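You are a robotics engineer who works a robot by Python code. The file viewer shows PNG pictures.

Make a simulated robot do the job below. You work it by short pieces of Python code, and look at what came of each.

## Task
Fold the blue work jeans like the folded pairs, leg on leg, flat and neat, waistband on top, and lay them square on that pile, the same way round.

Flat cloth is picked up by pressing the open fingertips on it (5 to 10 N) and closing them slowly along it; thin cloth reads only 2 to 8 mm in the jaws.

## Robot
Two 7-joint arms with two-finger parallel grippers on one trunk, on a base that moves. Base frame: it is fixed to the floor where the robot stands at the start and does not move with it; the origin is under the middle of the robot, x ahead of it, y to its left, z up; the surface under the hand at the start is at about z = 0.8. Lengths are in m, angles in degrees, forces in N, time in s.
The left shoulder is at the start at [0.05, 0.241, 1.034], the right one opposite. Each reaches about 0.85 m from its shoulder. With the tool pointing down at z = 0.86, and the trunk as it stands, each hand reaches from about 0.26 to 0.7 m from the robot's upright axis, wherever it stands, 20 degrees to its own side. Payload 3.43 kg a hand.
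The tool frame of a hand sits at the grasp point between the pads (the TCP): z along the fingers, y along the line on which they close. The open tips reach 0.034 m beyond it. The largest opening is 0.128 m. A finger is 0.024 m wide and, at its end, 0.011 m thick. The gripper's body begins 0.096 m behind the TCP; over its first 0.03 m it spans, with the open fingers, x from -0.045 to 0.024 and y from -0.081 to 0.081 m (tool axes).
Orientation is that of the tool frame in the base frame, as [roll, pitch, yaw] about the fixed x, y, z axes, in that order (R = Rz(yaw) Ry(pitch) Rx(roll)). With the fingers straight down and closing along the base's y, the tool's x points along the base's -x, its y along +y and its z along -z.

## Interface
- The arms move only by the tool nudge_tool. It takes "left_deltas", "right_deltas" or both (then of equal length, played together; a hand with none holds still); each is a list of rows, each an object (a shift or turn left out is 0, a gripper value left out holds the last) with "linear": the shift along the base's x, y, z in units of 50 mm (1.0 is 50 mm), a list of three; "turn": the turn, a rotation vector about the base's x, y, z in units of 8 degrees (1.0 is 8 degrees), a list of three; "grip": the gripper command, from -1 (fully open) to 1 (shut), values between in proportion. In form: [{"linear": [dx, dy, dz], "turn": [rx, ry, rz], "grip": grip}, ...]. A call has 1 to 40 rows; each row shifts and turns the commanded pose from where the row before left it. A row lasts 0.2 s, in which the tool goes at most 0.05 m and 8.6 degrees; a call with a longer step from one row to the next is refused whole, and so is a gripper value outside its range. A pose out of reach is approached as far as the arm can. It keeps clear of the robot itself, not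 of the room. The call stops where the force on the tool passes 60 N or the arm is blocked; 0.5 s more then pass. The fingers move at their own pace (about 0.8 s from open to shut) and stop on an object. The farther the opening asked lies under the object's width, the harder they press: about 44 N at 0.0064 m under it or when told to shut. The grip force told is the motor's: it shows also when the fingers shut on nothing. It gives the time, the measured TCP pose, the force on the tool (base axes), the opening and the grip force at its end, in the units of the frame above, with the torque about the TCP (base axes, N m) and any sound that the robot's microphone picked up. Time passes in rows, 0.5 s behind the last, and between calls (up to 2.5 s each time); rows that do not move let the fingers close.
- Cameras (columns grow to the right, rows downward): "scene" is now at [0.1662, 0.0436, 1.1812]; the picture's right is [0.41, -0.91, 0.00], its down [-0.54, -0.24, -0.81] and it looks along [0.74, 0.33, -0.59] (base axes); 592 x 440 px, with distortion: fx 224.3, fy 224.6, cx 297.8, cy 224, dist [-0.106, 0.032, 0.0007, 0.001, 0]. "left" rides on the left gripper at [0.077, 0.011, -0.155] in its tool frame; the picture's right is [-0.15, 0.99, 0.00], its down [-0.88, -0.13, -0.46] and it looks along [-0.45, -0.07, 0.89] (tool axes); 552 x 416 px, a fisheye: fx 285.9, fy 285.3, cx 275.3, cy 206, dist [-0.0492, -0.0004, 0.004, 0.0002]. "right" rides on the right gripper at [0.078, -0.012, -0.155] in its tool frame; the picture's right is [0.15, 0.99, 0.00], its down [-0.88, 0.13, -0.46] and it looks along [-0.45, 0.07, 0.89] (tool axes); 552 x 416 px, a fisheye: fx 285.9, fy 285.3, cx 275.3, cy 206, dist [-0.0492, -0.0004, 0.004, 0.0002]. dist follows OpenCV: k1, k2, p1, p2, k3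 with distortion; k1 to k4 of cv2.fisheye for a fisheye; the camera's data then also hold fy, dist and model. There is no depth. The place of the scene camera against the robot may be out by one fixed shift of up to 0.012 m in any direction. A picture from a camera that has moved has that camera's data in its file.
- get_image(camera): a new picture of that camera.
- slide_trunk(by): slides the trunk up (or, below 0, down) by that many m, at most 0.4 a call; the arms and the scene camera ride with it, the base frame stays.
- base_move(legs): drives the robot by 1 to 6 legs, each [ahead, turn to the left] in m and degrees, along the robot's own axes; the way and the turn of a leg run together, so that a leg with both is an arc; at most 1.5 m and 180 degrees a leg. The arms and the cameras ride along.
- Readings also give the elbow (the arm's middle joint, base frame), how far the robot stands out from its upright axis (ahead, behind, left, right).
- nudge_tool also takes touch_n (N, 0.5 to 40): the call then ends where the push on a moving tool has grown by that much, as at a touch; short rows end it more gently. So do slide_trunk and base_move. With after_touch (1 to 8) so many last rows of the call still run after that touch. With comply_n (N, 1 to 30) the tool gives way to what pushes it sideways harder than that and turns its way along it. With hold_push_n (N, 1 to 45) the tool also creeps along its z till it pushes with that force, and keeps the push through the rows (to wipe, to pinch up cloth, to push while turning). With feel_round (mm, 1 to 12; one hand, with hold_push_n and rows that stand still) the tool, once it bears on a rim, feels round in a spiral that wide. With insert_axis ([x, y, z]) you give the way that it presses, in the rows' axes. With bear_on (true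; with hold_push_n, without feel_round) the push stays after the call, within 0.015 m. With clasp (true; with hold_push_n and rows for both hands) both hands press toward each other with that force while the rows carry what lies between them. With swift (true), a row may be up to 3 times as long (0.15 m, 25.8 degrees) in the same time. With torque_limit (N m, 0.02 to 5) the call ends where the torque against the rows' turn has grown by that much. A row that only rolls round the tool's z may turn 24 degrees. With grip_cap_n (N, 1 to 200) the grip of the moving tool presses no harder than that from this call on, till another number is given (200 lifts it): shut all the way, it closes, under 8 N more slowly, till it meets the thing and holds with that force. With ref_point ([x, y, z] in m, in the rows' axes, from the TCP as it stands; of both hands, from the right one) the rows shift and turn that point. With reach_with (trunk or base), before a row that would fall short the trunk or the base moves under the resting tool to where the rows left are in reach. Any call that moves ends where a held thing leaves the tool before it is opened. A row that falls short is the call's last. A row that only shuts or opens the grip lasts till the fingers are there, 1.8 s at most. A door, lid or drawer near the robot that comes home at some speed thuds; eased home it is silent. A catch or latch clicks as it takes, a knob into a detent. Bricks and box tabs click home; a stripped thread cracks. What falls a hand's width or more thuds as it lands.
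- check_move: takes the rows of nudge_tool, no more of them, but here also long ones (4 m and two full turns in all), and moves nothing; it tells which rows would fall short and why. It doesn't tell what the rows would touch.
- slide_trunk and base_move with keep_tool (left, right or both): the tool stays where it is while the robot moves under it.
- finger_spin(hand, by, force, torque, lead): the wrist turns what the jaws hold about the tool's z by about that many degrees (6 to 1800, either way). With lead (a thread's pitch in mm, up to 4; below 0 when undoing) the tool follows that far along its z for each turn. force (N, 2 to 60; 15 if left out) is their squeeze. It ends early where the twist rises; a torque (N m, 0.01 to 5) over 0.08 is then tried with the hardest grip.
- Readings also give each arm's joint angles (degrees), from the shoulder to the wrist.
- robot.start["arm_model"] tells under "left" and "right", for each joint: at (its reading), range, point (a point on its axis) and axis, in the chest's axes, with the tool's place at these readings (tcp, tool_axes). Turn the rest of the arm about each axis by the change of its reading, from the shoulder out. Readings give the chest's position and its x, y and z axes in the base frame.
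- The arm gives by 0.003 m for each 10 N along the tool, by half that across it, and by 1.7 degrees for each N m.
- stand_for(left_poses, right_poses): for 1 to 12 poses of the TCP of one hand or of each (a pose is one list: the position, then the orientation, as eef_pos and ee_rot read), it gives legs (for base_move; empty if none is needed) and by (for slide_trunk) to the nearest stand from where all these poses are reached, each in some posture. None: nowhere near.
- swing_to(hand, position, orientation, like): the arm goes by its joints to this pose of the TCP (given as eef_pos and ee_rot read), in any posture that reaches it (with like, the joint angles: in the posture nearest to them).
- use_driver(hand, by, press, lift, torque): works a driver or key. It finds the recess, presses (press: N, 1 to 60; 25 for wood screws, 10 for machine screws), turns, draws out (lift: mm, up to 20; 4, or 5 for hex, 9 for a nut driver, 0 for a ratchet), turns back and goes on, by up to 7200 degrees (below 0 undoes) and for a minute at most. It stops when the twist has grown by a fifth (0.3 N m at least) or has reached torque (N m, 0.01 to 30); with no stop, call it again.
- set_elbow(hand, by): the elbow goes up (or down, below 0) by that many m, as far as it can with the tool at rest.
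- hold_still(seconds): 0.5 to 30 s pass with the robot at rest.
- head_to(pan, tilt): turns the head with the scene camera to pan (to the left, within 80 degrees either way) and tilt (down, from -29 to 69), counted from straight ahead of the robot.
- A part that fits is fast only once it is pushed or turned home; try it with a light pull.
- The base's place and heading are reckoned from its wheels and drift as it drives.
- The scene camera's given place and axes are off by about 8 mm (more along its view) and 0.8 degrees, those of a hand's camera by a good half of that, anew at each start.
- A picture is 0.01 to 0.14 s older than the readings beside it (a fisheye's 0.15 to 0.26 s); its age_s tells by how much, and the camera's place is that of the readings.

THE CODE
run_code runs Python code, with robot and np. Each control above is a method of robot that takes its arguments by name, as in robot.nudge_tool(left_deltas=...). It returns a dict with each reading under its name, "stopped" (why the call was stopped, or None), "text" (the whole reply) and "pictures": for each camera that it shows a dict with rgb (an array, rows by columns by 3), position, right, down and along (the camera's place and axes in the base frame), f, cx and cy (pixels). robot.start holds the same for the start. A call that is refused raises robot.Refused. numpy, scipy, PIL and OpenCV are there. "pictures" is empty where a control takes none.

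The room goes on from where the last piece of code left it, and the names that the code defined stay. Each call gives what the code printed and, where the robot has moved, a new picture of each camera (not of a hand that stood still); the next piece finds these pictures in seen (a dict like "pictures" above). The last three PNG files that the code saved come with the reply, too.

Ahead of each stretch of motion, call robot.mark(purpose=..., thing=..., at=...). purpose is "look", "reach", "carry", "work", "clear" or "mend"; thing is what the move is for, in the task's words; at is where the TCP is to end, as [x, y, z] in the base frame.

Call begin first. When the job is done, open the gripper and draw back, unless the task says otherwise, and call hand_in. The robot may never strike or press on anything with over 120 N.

Request:
begin()

```text
The code runs in /workdir/runs/start0.
t: 0.0
left_eef_pos: [0.2854, 0.107, 1.0913]
left_ee_rot: [-179.8, 0.0, -179.9]
left_contact_force: [0.0, 0.0, 0.0]
left_torque: [0.0, 0.0, 0.0]
left_finger_gap: 0.128
left_grip_force: 0.0
left_joint angles: [151.7, 31.3, -102.5, 105.9, -34.4, 97.0, -107.7]
left_elbow: [0.184, 0.386, 1.2731]
right_eef_pos: [0.3918, -0.2011, 1.0388]
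right_ee_rot: [-180.0, 0.0, 180.0]
right_contact_force: [0.0, 0.0, 0.0]
right_torque: [0.0, 0.0, 0.0]
right_finger_gap: 0.128
right_grip_force: 0.1
right_joint angles: [142.1, 41.3, -112.5, 100.7, -50.6, 97.7, -125.8]
right_elbow: [0.206, -0.432, 1.222]
trunk travel left (down, up): [-0.205, 0.196]
robot x, y, heading: [0.0006, -0.0018, 0.3]
stands out: [0.44, 0.28, 0.45, 0.5]
chest position: [-0.0, 0.0, 1.0336]
chest axes: [[1.0, 0.0, 0.0], [0.0, 1.0, 0.0], [0.0, 0.0, 1.0]]
head pan, tilt: [24.4, 36.1]
at 0 s; pictures: scene, right, left
```

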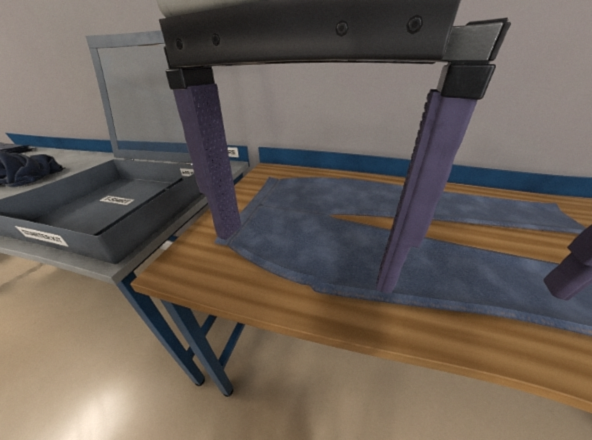

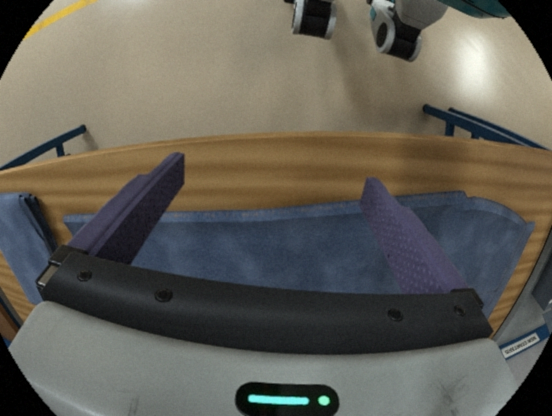

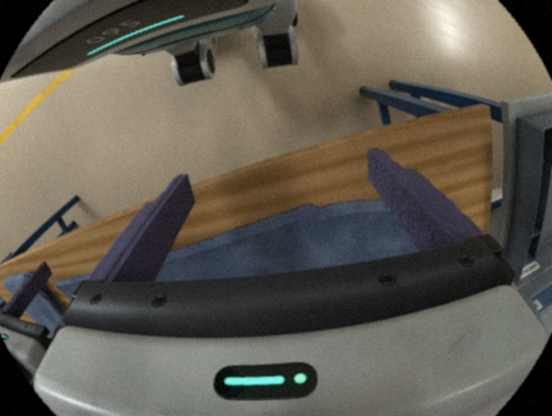

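```python
import json
s=robot.start
for k,v in s.items():
    if k=='pictures':
        for c,p in v.items():
            print(c,{kk:(vv if kk!='rgb' else vv.shape) for kk,vv in p.items()})
    else: print(k,':',v)
print([m for m in dir(robot) if not m.startswith('_')])
```

```text
stopped : None
text : t: 0.0
left_eef_pos: [0.2854, 0.107, 1.0913]
left_ee_rot: [-179.8, 0.0, -179.9]
left_contact_force: [0.0, 0.0, 0.0]
left_torque: [0.0, 0.0, 0.0]
left_finger_gap: 0.128
left_grip_force: 0.0
left_joint angles: [151.7, 31.3, -102.5, 105.9, -34.4, 97.0, -107.7]
left_elbow: [0.184, 0.386, 1.2731]
right_eef_pos: [0.3918, -0.2011, 1.0388]
right_ee_rot: [-180.0, 0.0, 180.0]
right_contact_force: [0.0, 0.0, 0.0]
right_torque: [0.0, 0.0, 0.0]
right_finger_gap: 0.128
right_grip_force: 0.1
right_joint angles: [142.1, 41.3, -112.5, 100.7, -50.6, 97.7, -125.8]
right_elbow: [0.206, -0.432, 1.222]
trunk travel left (down, up): [-0.205, 0.196]
robot x, y, heading: [0.0006, -0.0018, 0.3]
stands out: [0.44, 0.28, 0.45, 0.5]
chest position: [-0.0, 0.0, 1.0336]
chest axes: [[1.0, 0.0, 0.0], [0.0, 1.0, 0.0], [0.0, 0.0, 1.0]]
head pan, tilt: [24.4, 36.1]
t : 0.0
left_eef_pos : [0.2854, 0.107, 1.0913]
left_ee_rot : [-179.8, 0.0, -179.9]
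left_contact_force : [0.0, 0.0, 0.0]
left_torque : [0.0, 0.0, 0.0]
left_finger_gap : 0.128
left_grip_force : 0.0
left_joint angles : [151.7, 31.3, -102.5, 105.9, -34.4, 97.0, -107.7]
left_elbow : [0.184, 0.386, 1.2731]
right_eef_pos : [0.3918, -0.2011, 1.0388]
right_ee_rot : [-180.0, 0.0, 180.0]
right_contact_force : [0.0, 0.0, 0.0]
right_torque : [0.0, 0.0, 0.0]
right_finger_gap : 0.128
right_grip_force : 0.1
right_joint angles : [142.1, 41.3, -112.5, 100.7, -50.6, 97.7, -125.8]
right_elbow : [0.206, -0.432, 1.222]
trunk travel left (down, up) : [-0.205, 0.196]
robot x, y, heading : [0.0006, -0.0018, 0.3]
stands out : [0.44, 0.28, 0.45, 0.5]
chest position : [-0.0, 0.0, 1.0336]
chest axes : [[1.0, 0.0, 0.0], [0.0, 1.0, 0.0], [0.0, 0.0, 1.0]]
head pan, tilt : [24.4, 36.1]
scene {'position': array([0.1662, 0.0436, 1.1812]), 'right': array([ 0.413 , -0.9107,  0.    ]), 'down': array([-0.5364, -0.2433, -0.8082]), 'along': array([ 0.736 ,  0.3338, -0.5889]), 'f': 224.3, 'cx': 297.8, 'cy': 224.0, 'fy': 224.6, 'dist': array([-0.106 ,  0.032 ,  0.0007,  0.001 ,  0.    ]), 'model': 'radial', 'age_s': 0.045, 'rgb': (440, 592, 3)}
right {'position': array([ 0.3143, -0.2121,  1.1946]), 'right': array([-1.462e-01,  9.892e-01,  6.000e-04]), 'down': array([0.8807, 0.1299, 0.4554]), 'along': array([ 0.4505,  0.0672, -0.8902]), 'f': 285.9, 'cx': 275.3, 'cy': 206.0, 'fy': 285.3, 'dist': array([-0.0492, -0.0004,  0.004 ,  0.0002]), 'model': 'fisheye', 'age_s': 0.167, 'rgb': (416, 552, 3)}
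left {'position': array([0.2082, 0.1194, 1.2468]), 'right': array([ 0.1446,  0.9895, -0.0032]), 'down': array([ 0.8811, -0.1272,  0.4554]), 'along': array([ 0.4501, -0.0687, -0.8903]), 'f': 285.9, 'cx': 275.3, 'cy': 206.0, 'fy': 285.3, 'dist': array([-0.0492, -0.0004,  0.004 ,  0.0002]), 'model': 'fisheye', 'age_s': 0.213, 'rgb': (416, 552, 3)}
arm_model : {'left': {'at': [151.67, 31.35, -102.49, 105.92, -34.44, 97.0, -107.71], 'range': [[-66.0, 170.0], [-23.0, 147.0], [-147.0, 147.0], [2.0, 144.0], [-164.0, 164.0], [-115.0, 115.0], [-172.0, 172.0]], 'point': [[0.05, 0.1767, 0.0], [0.05, 0.2411, 0.0], [0.0877, 0.2895, 0.0699], [0.1843, 0.3857, 0.2399], [0.2236, 0.3005, 0.2683], [0.2855, 0.1078, 0.2938], [0.2855, 0.1076, 0.2388]], 'axis': [[0.0, -1.0, 0.0], [-0.8802, 0.0, 0.4745], [-0.4053, -0.5202, -0.7518], [0.806, 0.1848, -0.5624], [-0.3037, 0.9445, -0.125], [0.9521, 0.3059, -0.0016], [0.0006, 0.0034, 1.0]], 'slides': [False, False, False, False, False, False, False], 'tcp': [0.2854, 0.107, 0.0578], 'tool_axes': [[-1.0, -0.0018, 0.0006], [-0.0018, 1.0, -0.0034], [-0.0006, -0.0034, -1.0]]}, 'right': {'at': [142.13, 41.34, -112.46, 100.66, -50.64, 97.65, -125.78], 'range': [[-66.0, 170.0], [-23.0, 147.0], [-147.0, 147.0], [2.0, 144.0], [-164.0, 164.0], [-115.0, 115.0], [-172.0, 172.0]], 'point': [[0.05, -0.1768, 0.0], [0.05, -0.2412, 0.0], [0.0929, -0.3026, 0.0551], [0.2064, -0.432, 0.1887], [0.2736, -0.3652, 0.2141], [0.3918, -0.2012, 0.2413], [0.3918, -0.2012, 0.1863]], 'axis': [[0.0, -1.0, 0.0], [0.7894, 0.0, -0.6139], [0.461, -0.6605, 0.5927], [-0.5746, 0.2869, 0.7665], [0.5794, 0.8041, 0.1334], [-0.8114, 0.5845, 0.0005], [-0.0003, 0.0005, -1.0]], 'slides': [False, False, False, False, False, False, False], 'tcp': [0.3917, -0.2011, 0.0053], 'tool_axes': [[-1.0, -0.0001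, 0.0003], [-0.0001, 1.0, 0.0005], [-0.0003, 0.0005, -1.0]]}}
['Refused', 'start']
at 0 s; pictures: none, as the robot has not moved
```

```python
import cv2, numpy as np
from PIL import Image
from scipy.spatial.transform import Rotation as Rot
def K(p): return np.array([[p['f'],0,p['cx']],[0,p.get('fy',p['f']),p['cy']],[0,0,1.]])
def Rm(p): return np.array([p['right'],p['down'],p['along']],float)
def ray(p,uv):
    uv=np.array(uv,float).reshape(-1,1,2)
    if p['model']=='fisheye': n=cv2.fisheye.undistortPoints(uv,K(p),np.array(p['dist'],float))
    else: n=cv2.undistortPointsIter(uv,K(p),np.array(p['dist'],float),None,None,(3,100,1e-9))
    n=n.reshape(-1,2); d=np.c_[n,np.ones(len(n))]@Rm(p)
    return d/np.linalg.norm(d,axis=1)[:,None]
def onz(p,uv,z):
    d=ray(p,uv); o=np.array(p['position']); t=(z-o[2])/d[:,2]
    return o+d*t[:,None]
def proj(p,P):
    P=np.array(P,float).reshape(-1,3); c=(P-np.array(p['position']))@Rm(p).T
    if p['model']=='fisheye':
        r=np.hypot(c[:,0],c[:,1]); th=np.arctan2(r,c[:,2]); k=p['dist']
        td=th*(1+k[0]*th**2+k[1]*th**4+k[2]*th**6+k[3]*th**8); s=td/np.maximum(r,1e-9)
        uv=np.c_[p['f']*c[:,0]*s+p['cx'],p['fy']*c[:,1]*s+p['cy']]; uv[th>1.45]=-1e4
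        return uv
    z=np.maximum(c[:,2],1e-6); x=c[:,0]/z; y=c[:,1]/z; r2=x*x+y*y; k=p['dist']
    rad=1+k[0]*r2+k[1]*r2**2+k[4]*r2**3
    xd=x*rad+2*k[2]*x*y+k[3]*(r2+2*x*x); yd=y*rad+k[2]*(r2+2*y*y)+2*k[3]*x*y
    uv=np.c_[p['f']*xd+p['cx'],p['fy']*yd+p['cy']]; uv[(c[:,2]<0.02)|(r2>5)]=-1e4
    return uv
def ortho(p,z,xr=(0.2,1.2),yr=(-1.2,0.8),res=0.002,grid=True,gain=1.0):
    xs=np.arange(xr[1],xr[0],-res); ys=np.arange(yr[1],yr[0],-res)
    X,Y=np.meshgrid(xs,ys,indexing='ij')
    uv=proj(p,np.c_[X.ravel(),Y.ravel(),np.full(X.size,z)]).reshape(X.shape+(2,)).astype(np.float32)
    im=cv2.remap(np.ascontiguousarray(p['rgb']),uv[...,0],uv[...,1],cv2.INTER_CUBIC)
    im=np.clip(im*gain,0,255).astype(np.uint8)
    if grid: im=addgrid(im,xr,yr,res)
    return im
def addgrid(im,xr,yr,res,step=0.1):
    ov=im.copy()
    for x in np.arange(np.ceil(xr[0]/step)*step,xr[1]+1e-6,step):
        r=int(round((xr[1]-x)/res)); cv2.line(ov,(0,r),(im.shape[1],r),(255,255,255),1)
    for y in np.arange(np.ceil(yr[0]/step)*step,yr[1]+1e-6,step):
        c=int(round((yr[1]-y)/res)); cv2.line(ov,(c,0),(c,im.shape[0]),(255,255,255),1)
    im=cv2.addWeighted(ov,0.25,im,0.75,0)
    for x in np.arange(np.ceil(xr[0]/step)*step,xr[1]+1e-6,step):
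        r=int(round((xr[1]-x)/res)); cv2.putText(im,'%.2f'%x,(2,r-2),0,0.4,(255,255,0),1)
    for y in np.arange(np.ceil(yr[0]/step)*step,yr[1]+1e-6,step):
        c=int(round((yr[1]-y)/res)); cv2.putText(im,'%.2f'%y,(c+2,12),0,0.4,(255,255,0),1)
    return im
def save(im,name,sc=1):
    if sc!=1: im=cv2.resize(im,None,fx=sc,fy=sc,interpolation=cv2.INTER_CUBIC)
    Image.fromarray(im).save(name)
def brief(r):
    print('stopped:',r['stopped'])
    for k in ['t','left_eef_pos','left_ee_rot','left_contact_force','left_finger_gap','right_eef_pos','right_ee_rot','right_contact_force','right_finger_gap','robot x, y, heading','chest position']:
        if k in r: print(' ',k,r[k])
P0=robot.start['pictures']
robot.mark(purpose='look',thing='blue work jeans and the pile of folded pairs',at=[0.3918,-0.2011,1.0388])
r=robot.head_to(pan=-35,tilt=38)
print(r['text'])
```

```text
t: 1.7
left_eef_pos: [0.2854, 0.107, 1.0913]
left_ee_rot: [-179.8, 0.0, -179.9]
left_contact_force: [-0.1, 0.1, 0.1]
left_torque: [0.0, -0.02, 0.0]
left_finger_gap: 0.128
left_grip_force: 0.1
left_joint angles: [151.7, 31.3, -102.5, 105.9, -34.4, 97.0, -107.7]
left_elbow: [0.184, 0.386, 1.2731]
right_eef_pos: [0.3918, -0.2011, 1.0388]
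right_ee_rot: [-180.0, 0.0, 180.0]
right_contact_force: [0.0, 0.0, 0.0]
right_torque: [0.0, -0.01, 0.0]
right_finger_gap: 0.128
right_grip_force: 0.2
right_joint angles: [142.1, 41.3, -112.5, 100.7, -50.6, 97.7, -125.8]
right_elbow: [0.206, -0.432, 1.222]
trunk travel left (down, up): [-0.205, 0.196]
robot x, y, heading: [0.0006, -0.0018, 0.3]
stands out: [0.44, 0.28, 0.45, 0.5]
chest position: [-0.0, 0.0, 1.0336]
chest axes: [[1.0, 0.0, 0.0], [0.0, 1.0, 0.0], [0.0, 0.0, 1.0]]
head pan, tilt: [-35.0, 38.0]
at 2 s; pictures: scene
```

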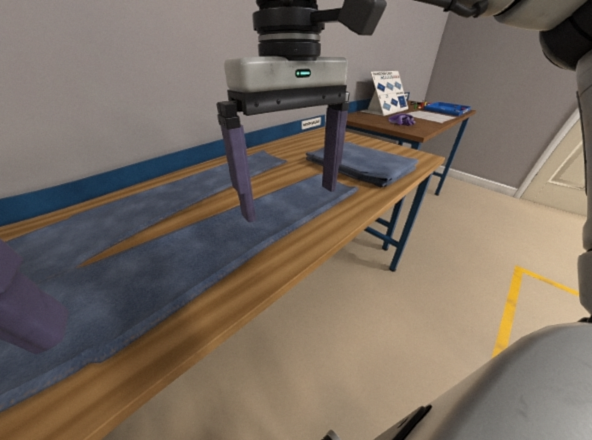

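```python
P1=dict(seen)
xr=(0.2,1.2);yr=(-1.5,0.7)
a=ortho(P0['scene'],0.8,xr,yr,0.002,gain=1.3); b=ortho(P1['scene'],0.8,xr,yr,0.002,gain=1.3)
save(np.vstack([a,b]),'o1.png')
a=ortho(P0['left'],0.8,xr,yr,0.002,gain=1.3); b=ortho(P0['right'],0.8,xr,yr,0.002,gain=1.3)
save(np.vstack([a,b]),'o2.png')
save(P1['scene']['rgb'][60:240,240:490],'c.png',5)
```

```text
at 2 s; pictures: o1.png, o2.png, c.png
```

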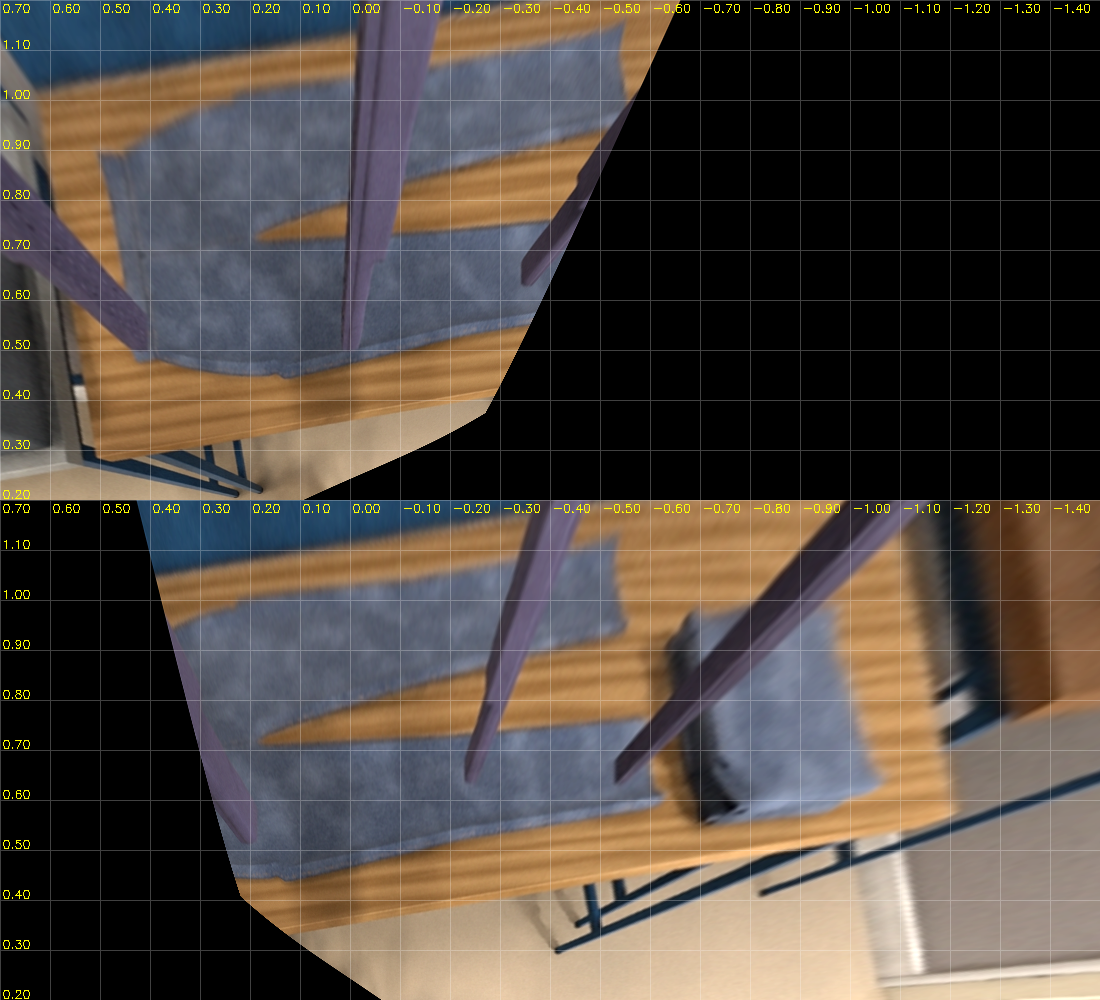

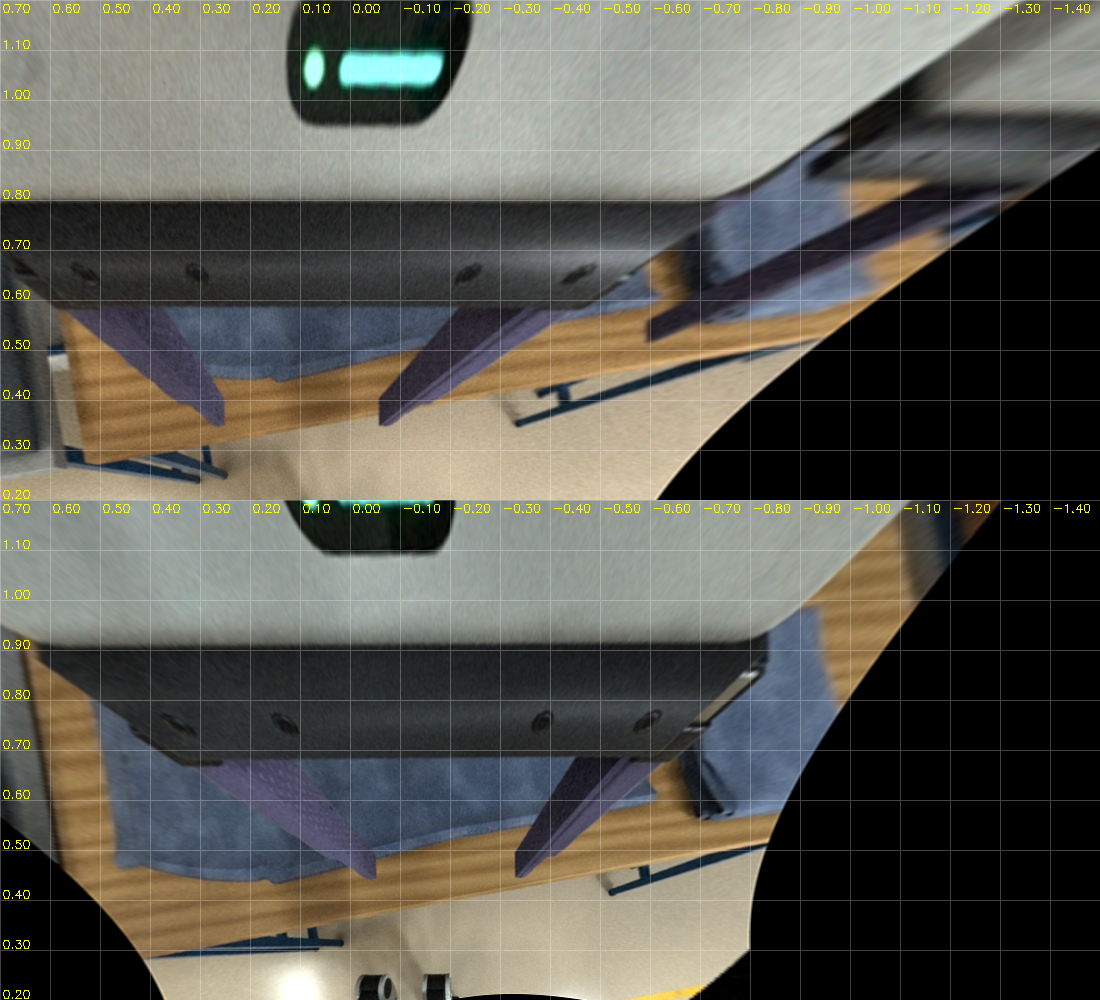

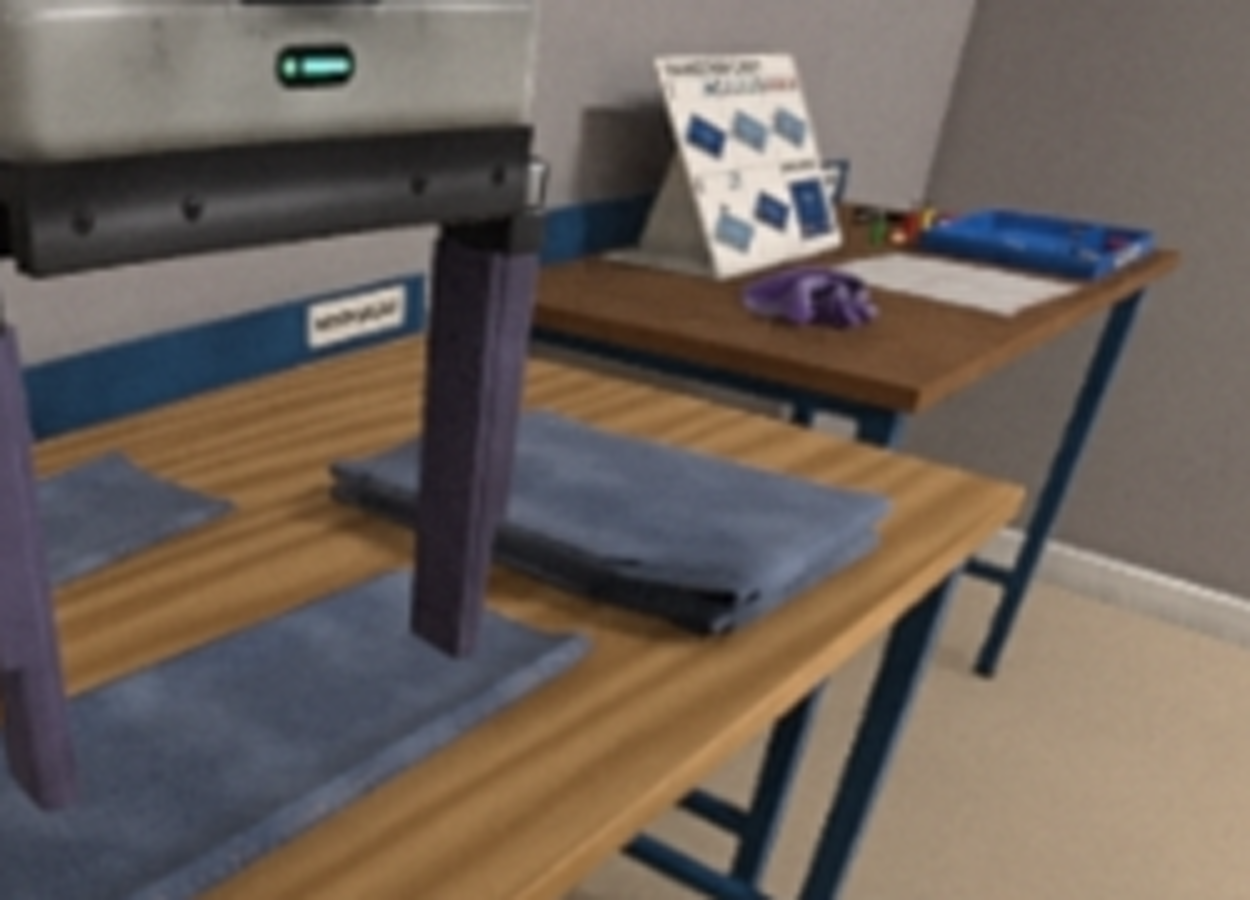

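```python
save(np.clip(P0['left']['rgb']*1.4,0,255).astype(np.uint8),'l.png',2.2)
save(np.clip(P0['right']['rgb']*1.4,0,255).astype(np.uint8),'r.png',2.2)
save(np.clip(P1['scene']['rgb']*1.3,0,255).astype(np.uint8),'s.png',2.2)
print(onz(P0['left'],[(195,80),(278,64)],0.03), onz(P0['right'],[(313,36),(402,57)],0.03))
print(P1['scene']['position'])
```

```text
[[ 0.17352561 -0.22696964  0.03      ]
 [ 0.17159507  0.13198856  0.03      ]] [[ 0.13256231 -0.08733742  0.03      ]
 [ 0.12045001  0.30399322  0.03      ]]
[ 0.1552 -0.0596  1.1776]
at 2 s; pictures: l.png, r.png, s.png
```

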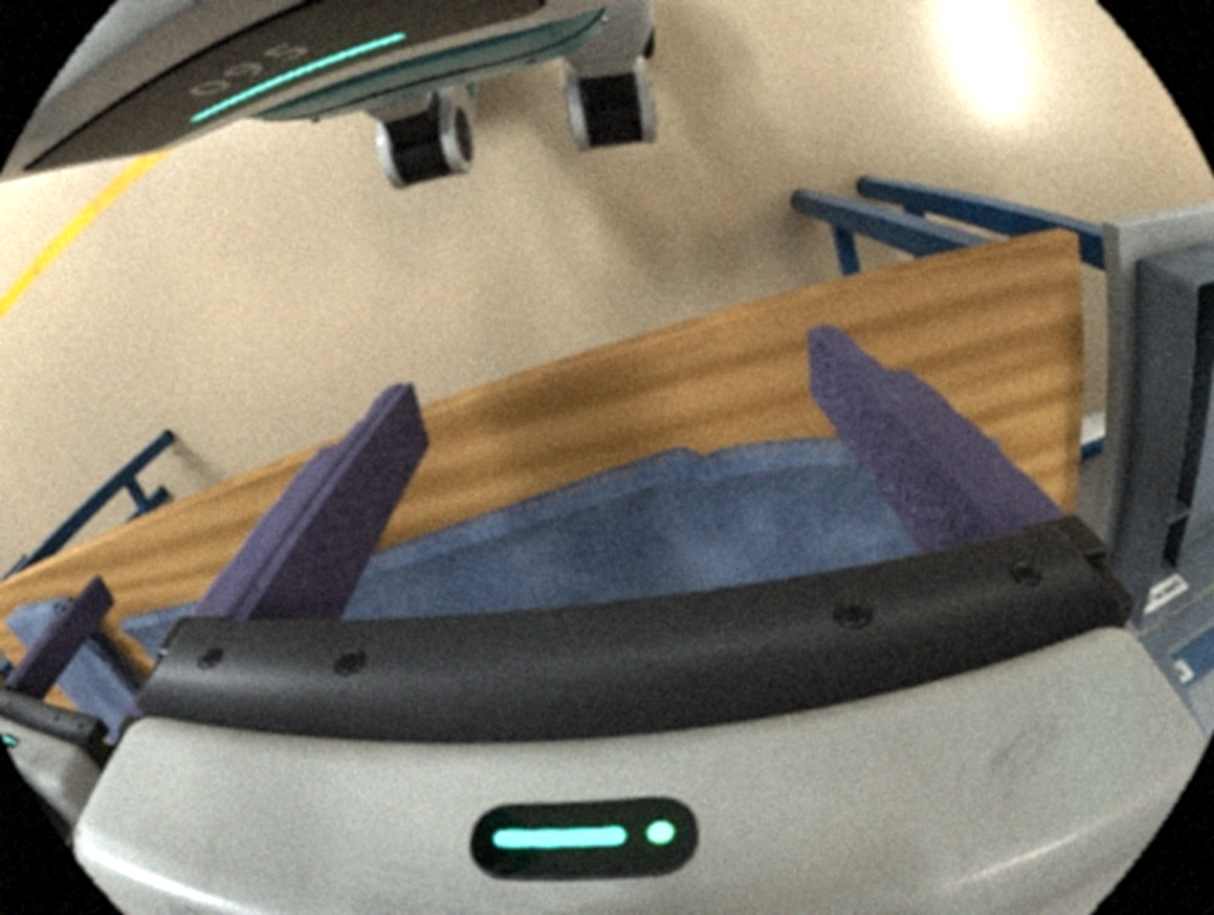

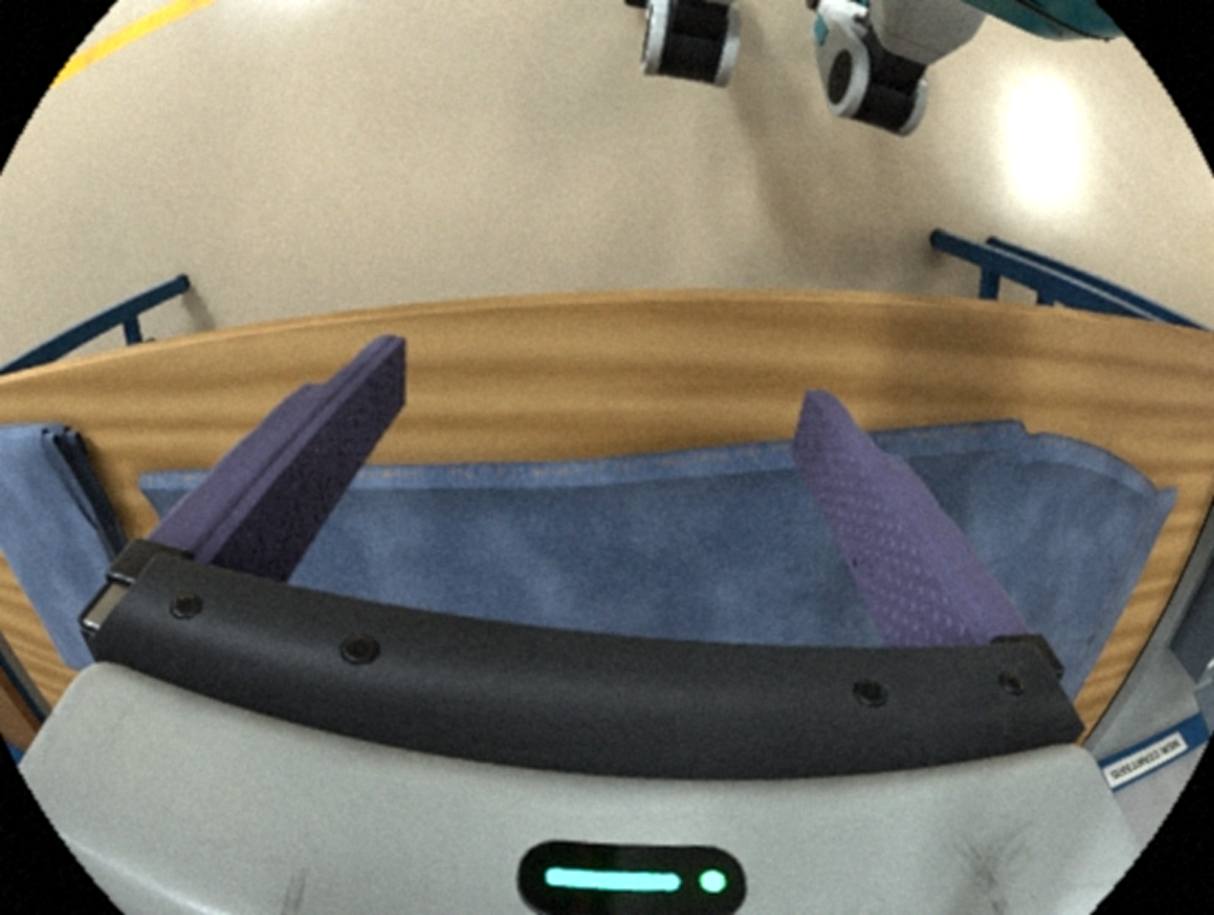

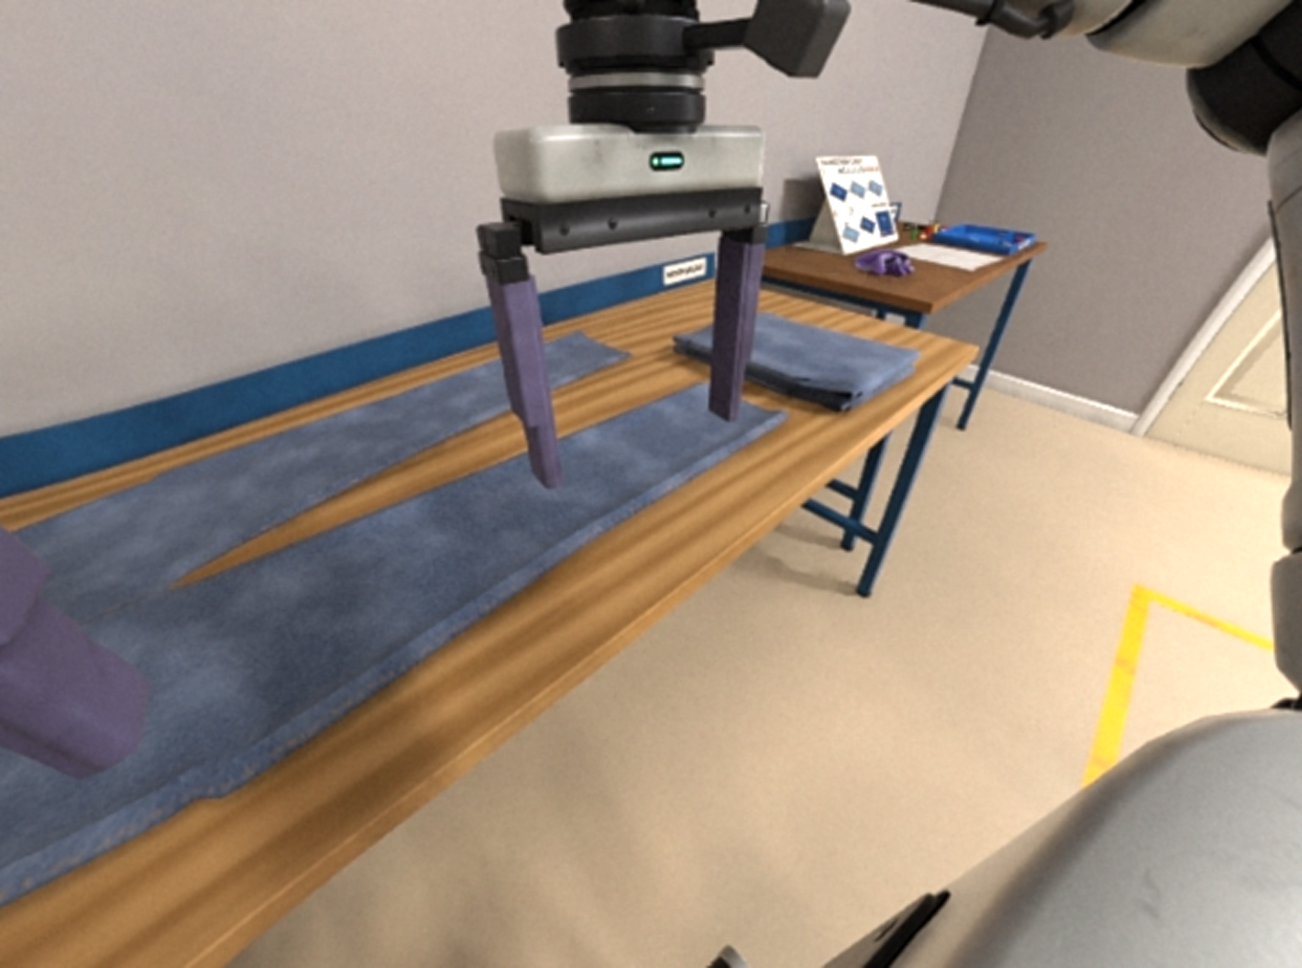

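```python
def tri(obs):
    A=np.zeros((3,3));b=np.zeros(3);L=[]
    for p,uv in obs:
        d=ray(p,[uv])[0];o=np.array(p['position']);M=np.eye(3)-np.outer(d,d);A+=M;b+=M@o;L.append((M,o))
    X=np.linalg.solve(A,b)
    return X.round(4),[round(float(np.linalg.norm(M@(X-o))),4) for M,o in L]
L,Rr,S0,S1=P0['left'],P0['right'],P0['scene'],P1['scene']
k=2.2
def q(u,v,k=2.2): return ((u+.5)/k-.5,(v+.5)/k-.5)
print('knee R',tri([(L,q(428,180)),(Rr,q(686,80))]))
print('knee L',tri([(L,q(612,145)),(Rr,q(876,128))]))
print('notch',tri([(L,q(688,449)),(Rr,q(1018,421)),(S1,q(215,797))]))
print('hem corner',tri([(L,q(122,622)),(Rr,q(139,474)),(S1,q(788,416))]))
print('table leg foot',tri([(L,q(797,200)),(Rr,q(937,238)),(S0,(228,394))]))
for z in (0.8,0.9,1.0,1.05):
    print(z,onz(L,[q(30,168),q(250,125),q(320,120),q(530,62),q(600,40)],z).round(3).tolist())
print(onz(Rr,[q(1060,38),q(1110,38)],0.8),onz(Rr,[q(1060,38),q(1110,38)],0.9))
def qc(u,v): return (240+(u+.5)/5-.5,60+(v+.5)/5-.5)
th=np.radians(9.6); U=np.array([np.cos(th),np.sin(th),0]); V=np.array([-np.sin(th),np.cos(th),0])
def uv_(P): P=np.atleast_2d(P); return np.c_[P@U,P@V,P[:,2]].round(3)
for z in (0.83,0.84,0.85):
    print(z,uv_(onz(S1,[qc(331,468),qc(545,410),qc(890,498),qc(755,590),qc(600,560)],z)).tolist())
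print(uv_(onz(S1,[qc(335,500),qc(720,632),qc(872,548)],0.8)).tolist())
```

```text
knee R (array([ 0.1884, -0.1293,  0.3837]), [0.0005, 0.0005])
knee L (array([0.1884, 0.1274, 0.3995]), [0.0008, 0.0008])
notch (array([0.4371, 0.1435, 0.8026]), [0.0066, 0.0052, 0.0103])
hem corner (array([ 0.6017, -0.6211,  0.7928]), [0.0022, 0.0048, 0.0069])
table leg foot (array([0.3175, 0.4595, 0.0486]), [0.0119, 0.004, 0.013])
0.8 [[0.024, -0.452, 0.8], [0.108, -0.149, 0.8], [0.127, -0.086, 0.8], [0.126, 0.077, 0.8], [0.117, 0.127, 0.8]]
0.9 [[0.065, -0.324, 0.9], [0.131, -0.089, 0.9], [0.145, -0.04, 0.9], [0.144, 0.086, 0.9], [0.137, 0.125, 0.9]]
1.0 [[0.106, -0.196, 1.0], [0.153, -0.029, 1.0], [0.163, 0.006, 1.0], [0.163, 0.096, 1.0], [0.158, 0.124, 1.0]]
1.05 [[0.127, -0.132, 1.05], [0.164, 0.001, 1.05], [0.172, 0.029, 1.05], [0.172, 0.101, 1.05], [0.168, 0.123, 1.05]]
[[0.11250163 0.10630054 0.8       ]
 [0.08017427 0.16529539 0.8       ]] [[0.16364162 0.02561109 0.9       ]
 [0.13950669 0.0696554  0.9       ]]
0.83 [[0.786, -0.767, 0.83], [0.752, -1.035, 0.83], [0.421, -1.069, 0.83], [0.419, -0.815, 0.83], [0.522, -0.775, 0.83]]
0.84 [[0.768, -0.747, 0.84], [0.735, -1.008, 0.84], [0.413, -1.041, 0.84], [0.411, -0.794, 0.84], [0.511, -0.755, 0.84]]
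0.85 [[0.749, -0.727, 0.85], [0.717, -0.981, 0.85], [0.405, -1.013, 0.85], [0.403, -0.773, 0.85], [0.5, -0.735, 0.85]]
[[0.785, -0.772, 0.8], [0.429, -0.796, 0.8], [0.411, -1.028, 0.8]]
at 2 s; pictures: none, as the robot has not moved
```

```python
from scipy.optimize import least_squares
AM=robot.start['arm_model']
def fk(hand,qd):
    m=AM[hand]; R=np.eye(3); t=np.zeros(3); pts=[]
    for i in range(7):
        a=np.array(m['axis'][i]); a=a/np.linalg.norm(a); p=np.array(m['point'][i])
        pts.append(R@p+t)
        Ri=Rot.from_rotvec(a*np.radians(qd[i]-m['at'][i])).as_matrix()
        t=R@(p-Ri@p)+t; R=R@Ri
    return R@np.array(m['tcp'])+t, R@np.array(m['tool_axes']).T, pts
def ik(hand,p,R,q0=None):
    m=AM[hand]; lo,hi=np.array(m['range']).T; q0=np.array(m['at'] if q0 is None else q0,float)
    def f(q):
        pp,RR,_=fk(hand,q); return np.r_[(pp-p)*1000,Rot.from_matrix(RR@R.T).as_rotvec()*200,(q-q0)*0.003]
    s=least_squares(f,np.clip(q0,lo+1.1,hi-1.1),bounds=(lo+1,hi-1))
    return s.x,np.linalg.norm(s.fun[:3]),np.degrees(np.linalg.norm(s.fun[3:6])/200)
Rdown=np.diag([-1.,1,-1])
def Rt(yaw=0,tilt=0,side=0):
    # fingers down, closing along y; tilt>0 points the fingers ahead; then yaw about z
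    return Rot.from_euler('z',yaw,degrees=True).as_matrix()@Rot.from_euler('x',side,degrees=True).as_matrix()@Rot.from_euler('y',-tilt,degrees=True).as_matrix()@Rdown
for ua in (0.17,0.19):
  for hand,(u,v) in (('left',(0.955,0.31)),('left',(0.99,0.2)),('right',(1.0,-0.66)),('right',(1.0,-0.6))):
    out=[]
    for tilt in (30,40,45,50,55,60):
        R=Rt(0 if 0 else (15 if hand=='left' else -15),tilt); tip=np.array([u-ua,v+0.18,0.805-1.0336]); p=tip-0.034*R[:,2]
        qq,e,er=ik(hand,p,R); out.append((tilt,round(e,1),round(qq[3])))
    print(ua,hand,u,v,out)
```

```text
0.17 left 0.955 0.31 [(30, np.float64(16.5), 19), (40, np.float64(0.0), 26), (45, np.float64(0.0), 40), (50, np.float64(0.0), 49), (55, np.float64(0.0), 55), (60, np.float64(0.0), 59)]
0.17 left 0.99 0.2 [(30, np.float64(18.8), 8), (40, np.float64(0.0), 15), (45, np.float64(0.0), 35), (50, np.float64(0.0), 45), (55, np.float64(0.0), 51), (60, np.float64(0.0), 56)]
0.17 right 1.0 -0.66 [(30, np.float64(37.6), 13), (40, np.float64(19.1), 14), (45, np.float64(10.0), 14), (50, np.float64(1.1), 15), (55, np.float64(0.0), 30), (60, np.float64(0.0), 38)]
0.17 right 1.0 -0.6 [(30, np.float64(28.4), 9), (40, np.float64(9.3), 8), (45, np.float64(0.0), 13), (50, np.float64(0.0), 33), (55, np.float64(0.0), 42), (60, np.float64(0.0), 48)]
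0.19 left 0.955 0.31 [(30, np.float64(7.8), 22), (40, np.float64(0.0), 42), (45, np.float64(0.0), 51), (50, np.float64(0.0), 58), (55, np.float64(0.0), 63), (60, np.float64(0.0), 66)]
0.19 left 0.99 0.2 [(30, np.float64(8.4), 8), (40, np.float64(0.0), 38), (45, np.float64(0.0), 48), (50, np.float64(0.0), 55), (55, np.float64(0.0), 60), (60, np.float64(0.0), 64)]
0.19 right 1.0 -0.66 [(30, np.float64(26.8), 15), (40, np.float64(8.2), 17), (45, np.float64(0.0), 21), (50, np.float64(0.0), 36), (55, np.float64(0.0), 44), (60, np.float64(0.0), 49)]
0.19 right 1.0 -0.6 [(30, np.float64(17.7), 10), (40, np.float64(0.0), 20), (45, np.float64(0.0), 37), (50, np.float64(0.0), 46), (55, np.float64(0.0), 53), (60, np.float64(0.0), 57)]
at 2 s; pictures: none, as the robot has not moved
```

```python
th=np.radians(9.7); U=np.array([np.cos(th),np.sin(th),0]); V=np.array([-np.sin(th),np.cos(th),0]); Z=np.array([0,0,1.])
def W(u,v,z): return u*U+v*V+z*Z
def sim(legs,x,y,h):
    h=np.radians(h)
    for s,a in legs:
        a=np.radians(a)
        if abs(a)<1e-6: x+=s*np.cos(h);y+=s*np.sin(h)
        else: x+=s/a*(np.sin(h+a)-np.sin(h)); y+=-s/a*(np.cos(h+a)-np.cos(h))
        h+=a
    return x,y,np.degrees(h)
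tgt=W(0.185,-0.205,0)
def legs_(p): return [[0,-p[0]+9.4],[p[1],0],[0.15*np.radians(p[0]),p[0]]]
sol=least_squares(lambda p: np.array(sim(legs_(p),0.0006,-0.0018,0.3)[:2])-tgt[:2],[67,0.12])
legs=[[round(float(a),4),round(float(b),2)] for a,b in legs_(sol.x)]; print(legs,sim(legs,0.0006,-0.0018,0.3))
robot.mark(purpose='reach',thing='blue work jeans',at=(tgt+W(0.3918,-0.2011,1.0388)).round(3).tolist())
r=robot.base_move(legs=legs)
print(r['text'])
```

```text
[[0.0, -57.95], [0.1202, 0.0], [0.1763, 67.35]] (np.float64(0.21689161057491357), np.float64(-0.1709280466118635), np.float64(9.699999999999982))
t: 8.5
left_eef_pos: [0.475, -0.0107, 1.0912]
left_ee_rot: [-179.8, 0.0, -170.4]
left_contact_force: [-0.1, -2.2, 2.1]
left_torque: [0.45, -0.16, -0.04]
left_finger_gap: 0.128
left_grip_force: 0.1
left_joint angles: [151.5, 31.4, -102.4, 105.9, -34.5, 97.0, -107.6]
left_elbow: [0.33, 0.248, 1.273]
right_eef_pos: [0.6307, -0.2969, 1.0388]
right_ee_rot: [-180.0, 0.0, -170.5]
right_contact_force: [0.2, -0.8, -1.1]
right_torque: [0.09, 0.01, 0.08]
right_finger_gap: 0.128
right_grip_force: 0.1
right_joint angles: [142.0, 41.3, -112.3, 100.6, -50.7, 97.7, -125.7]
right_elbow: [0.486, -0.555, 1.222]
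trunk travel left (down, up): [-0.205, 0.196]
robot x, y, heading: [0.2111, -0.1624, 9.5]
stands out: [0.44, 0.28, 0.45, 0.5]
chest position: [0.211, -0.1633, 1.0336]
chest axes: [[0.9863, 0.1651, 0.0001], [-0.1651, 0.9863, 0.0001], [-0.0001, -0.0001, 1.0]]
head pan, tilt: [-35.0, 38.0]
at 8 s; pictures: scene, right, left
```

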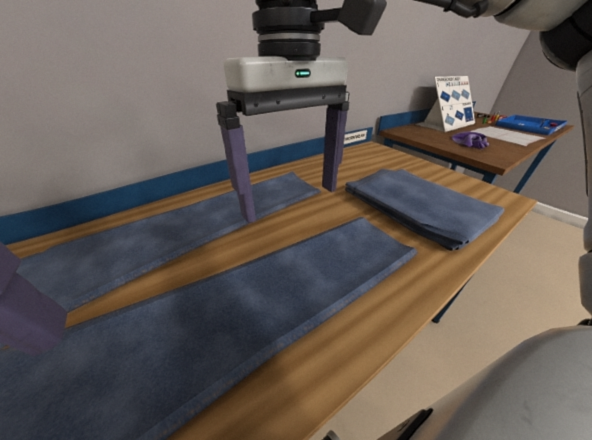

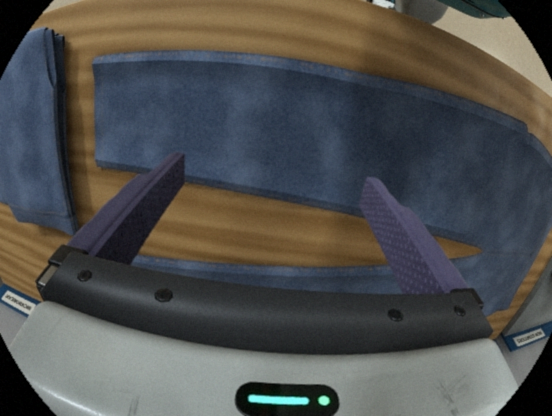

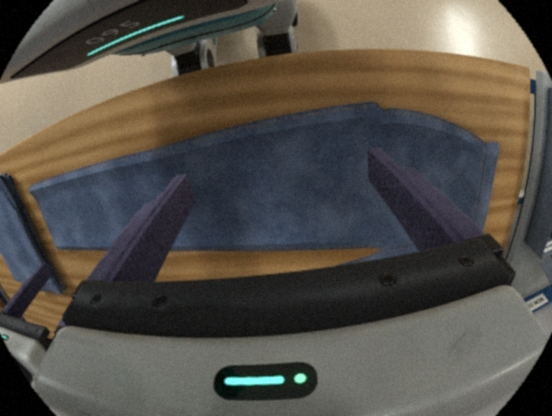

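```python
P2=dict(seen)
def orthoT(p,z,ur=(0.3,1.15),vr=(-1.25,0.5),res=0.0015,gain=1.4,grid=True,step=0.1):
    us=np.arange(ur[1],ur[0],-res); vs=np.arange(vr[1],vr[0],-res)
    A,B=np.meshgrid(us,vs,indexing='ij')
    P=A.ravel()[:,None]*U+B.ravel()[:,None]*V+z*Z
    uv=proj(p,P).reshape(A.shape+(2,)).astype(np.float32)
    im=cv2.remap(np.ascontiguousarray(p['rgb']),uv[...,0],uv[...,1],cv2.INTER_CUBIC)
    im=np.clip(im*gain,0,255).astype(np.uint8)
    return addgrid(im,ur,vr,res,step) if grid else im
def avg(cam,n=8):
    ps=[robot.get_image(camera=cam)['pictures'][cam] for i in range(n)]
    p=dict(ps[-1]); p['rgb']=np.mean([x['rgb'] for x in ps],0).round().astype(np.uint8); return p
def crop(p,x0,y0,x1,y1,sc,gain=1.6,gamma=0.8):
    im=p['rgb'][y0:y1,x0:x1].astype(np.float32)/255
    im=cv2.resize(im,None,fx=sc,fy=sc,interpolation=cv2.INTER_CUBIC)
    return (np.clip(np.clip(im*gain,0,1)**gamma,0,1)*255).astype(np.uint8)
for c in ('scene','right','left'): P2[c]=avg(c)
save(crop(P2['scene'],335,155,515,260,7),'c.png')
save(crop(P2['right'],0,10,130,250,4.5),'r.png')
save(np.vstack([orthoT(P2['scene'],0.8),orthoT(P2['right'],0.8,ur=(0.3,0.95)),orthoT(P2['left'],0.8,ur=(0.3,0.85))]),'o1.png')
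```

```text
at 8 s; pictures: c.png, r.png, o1.png
```

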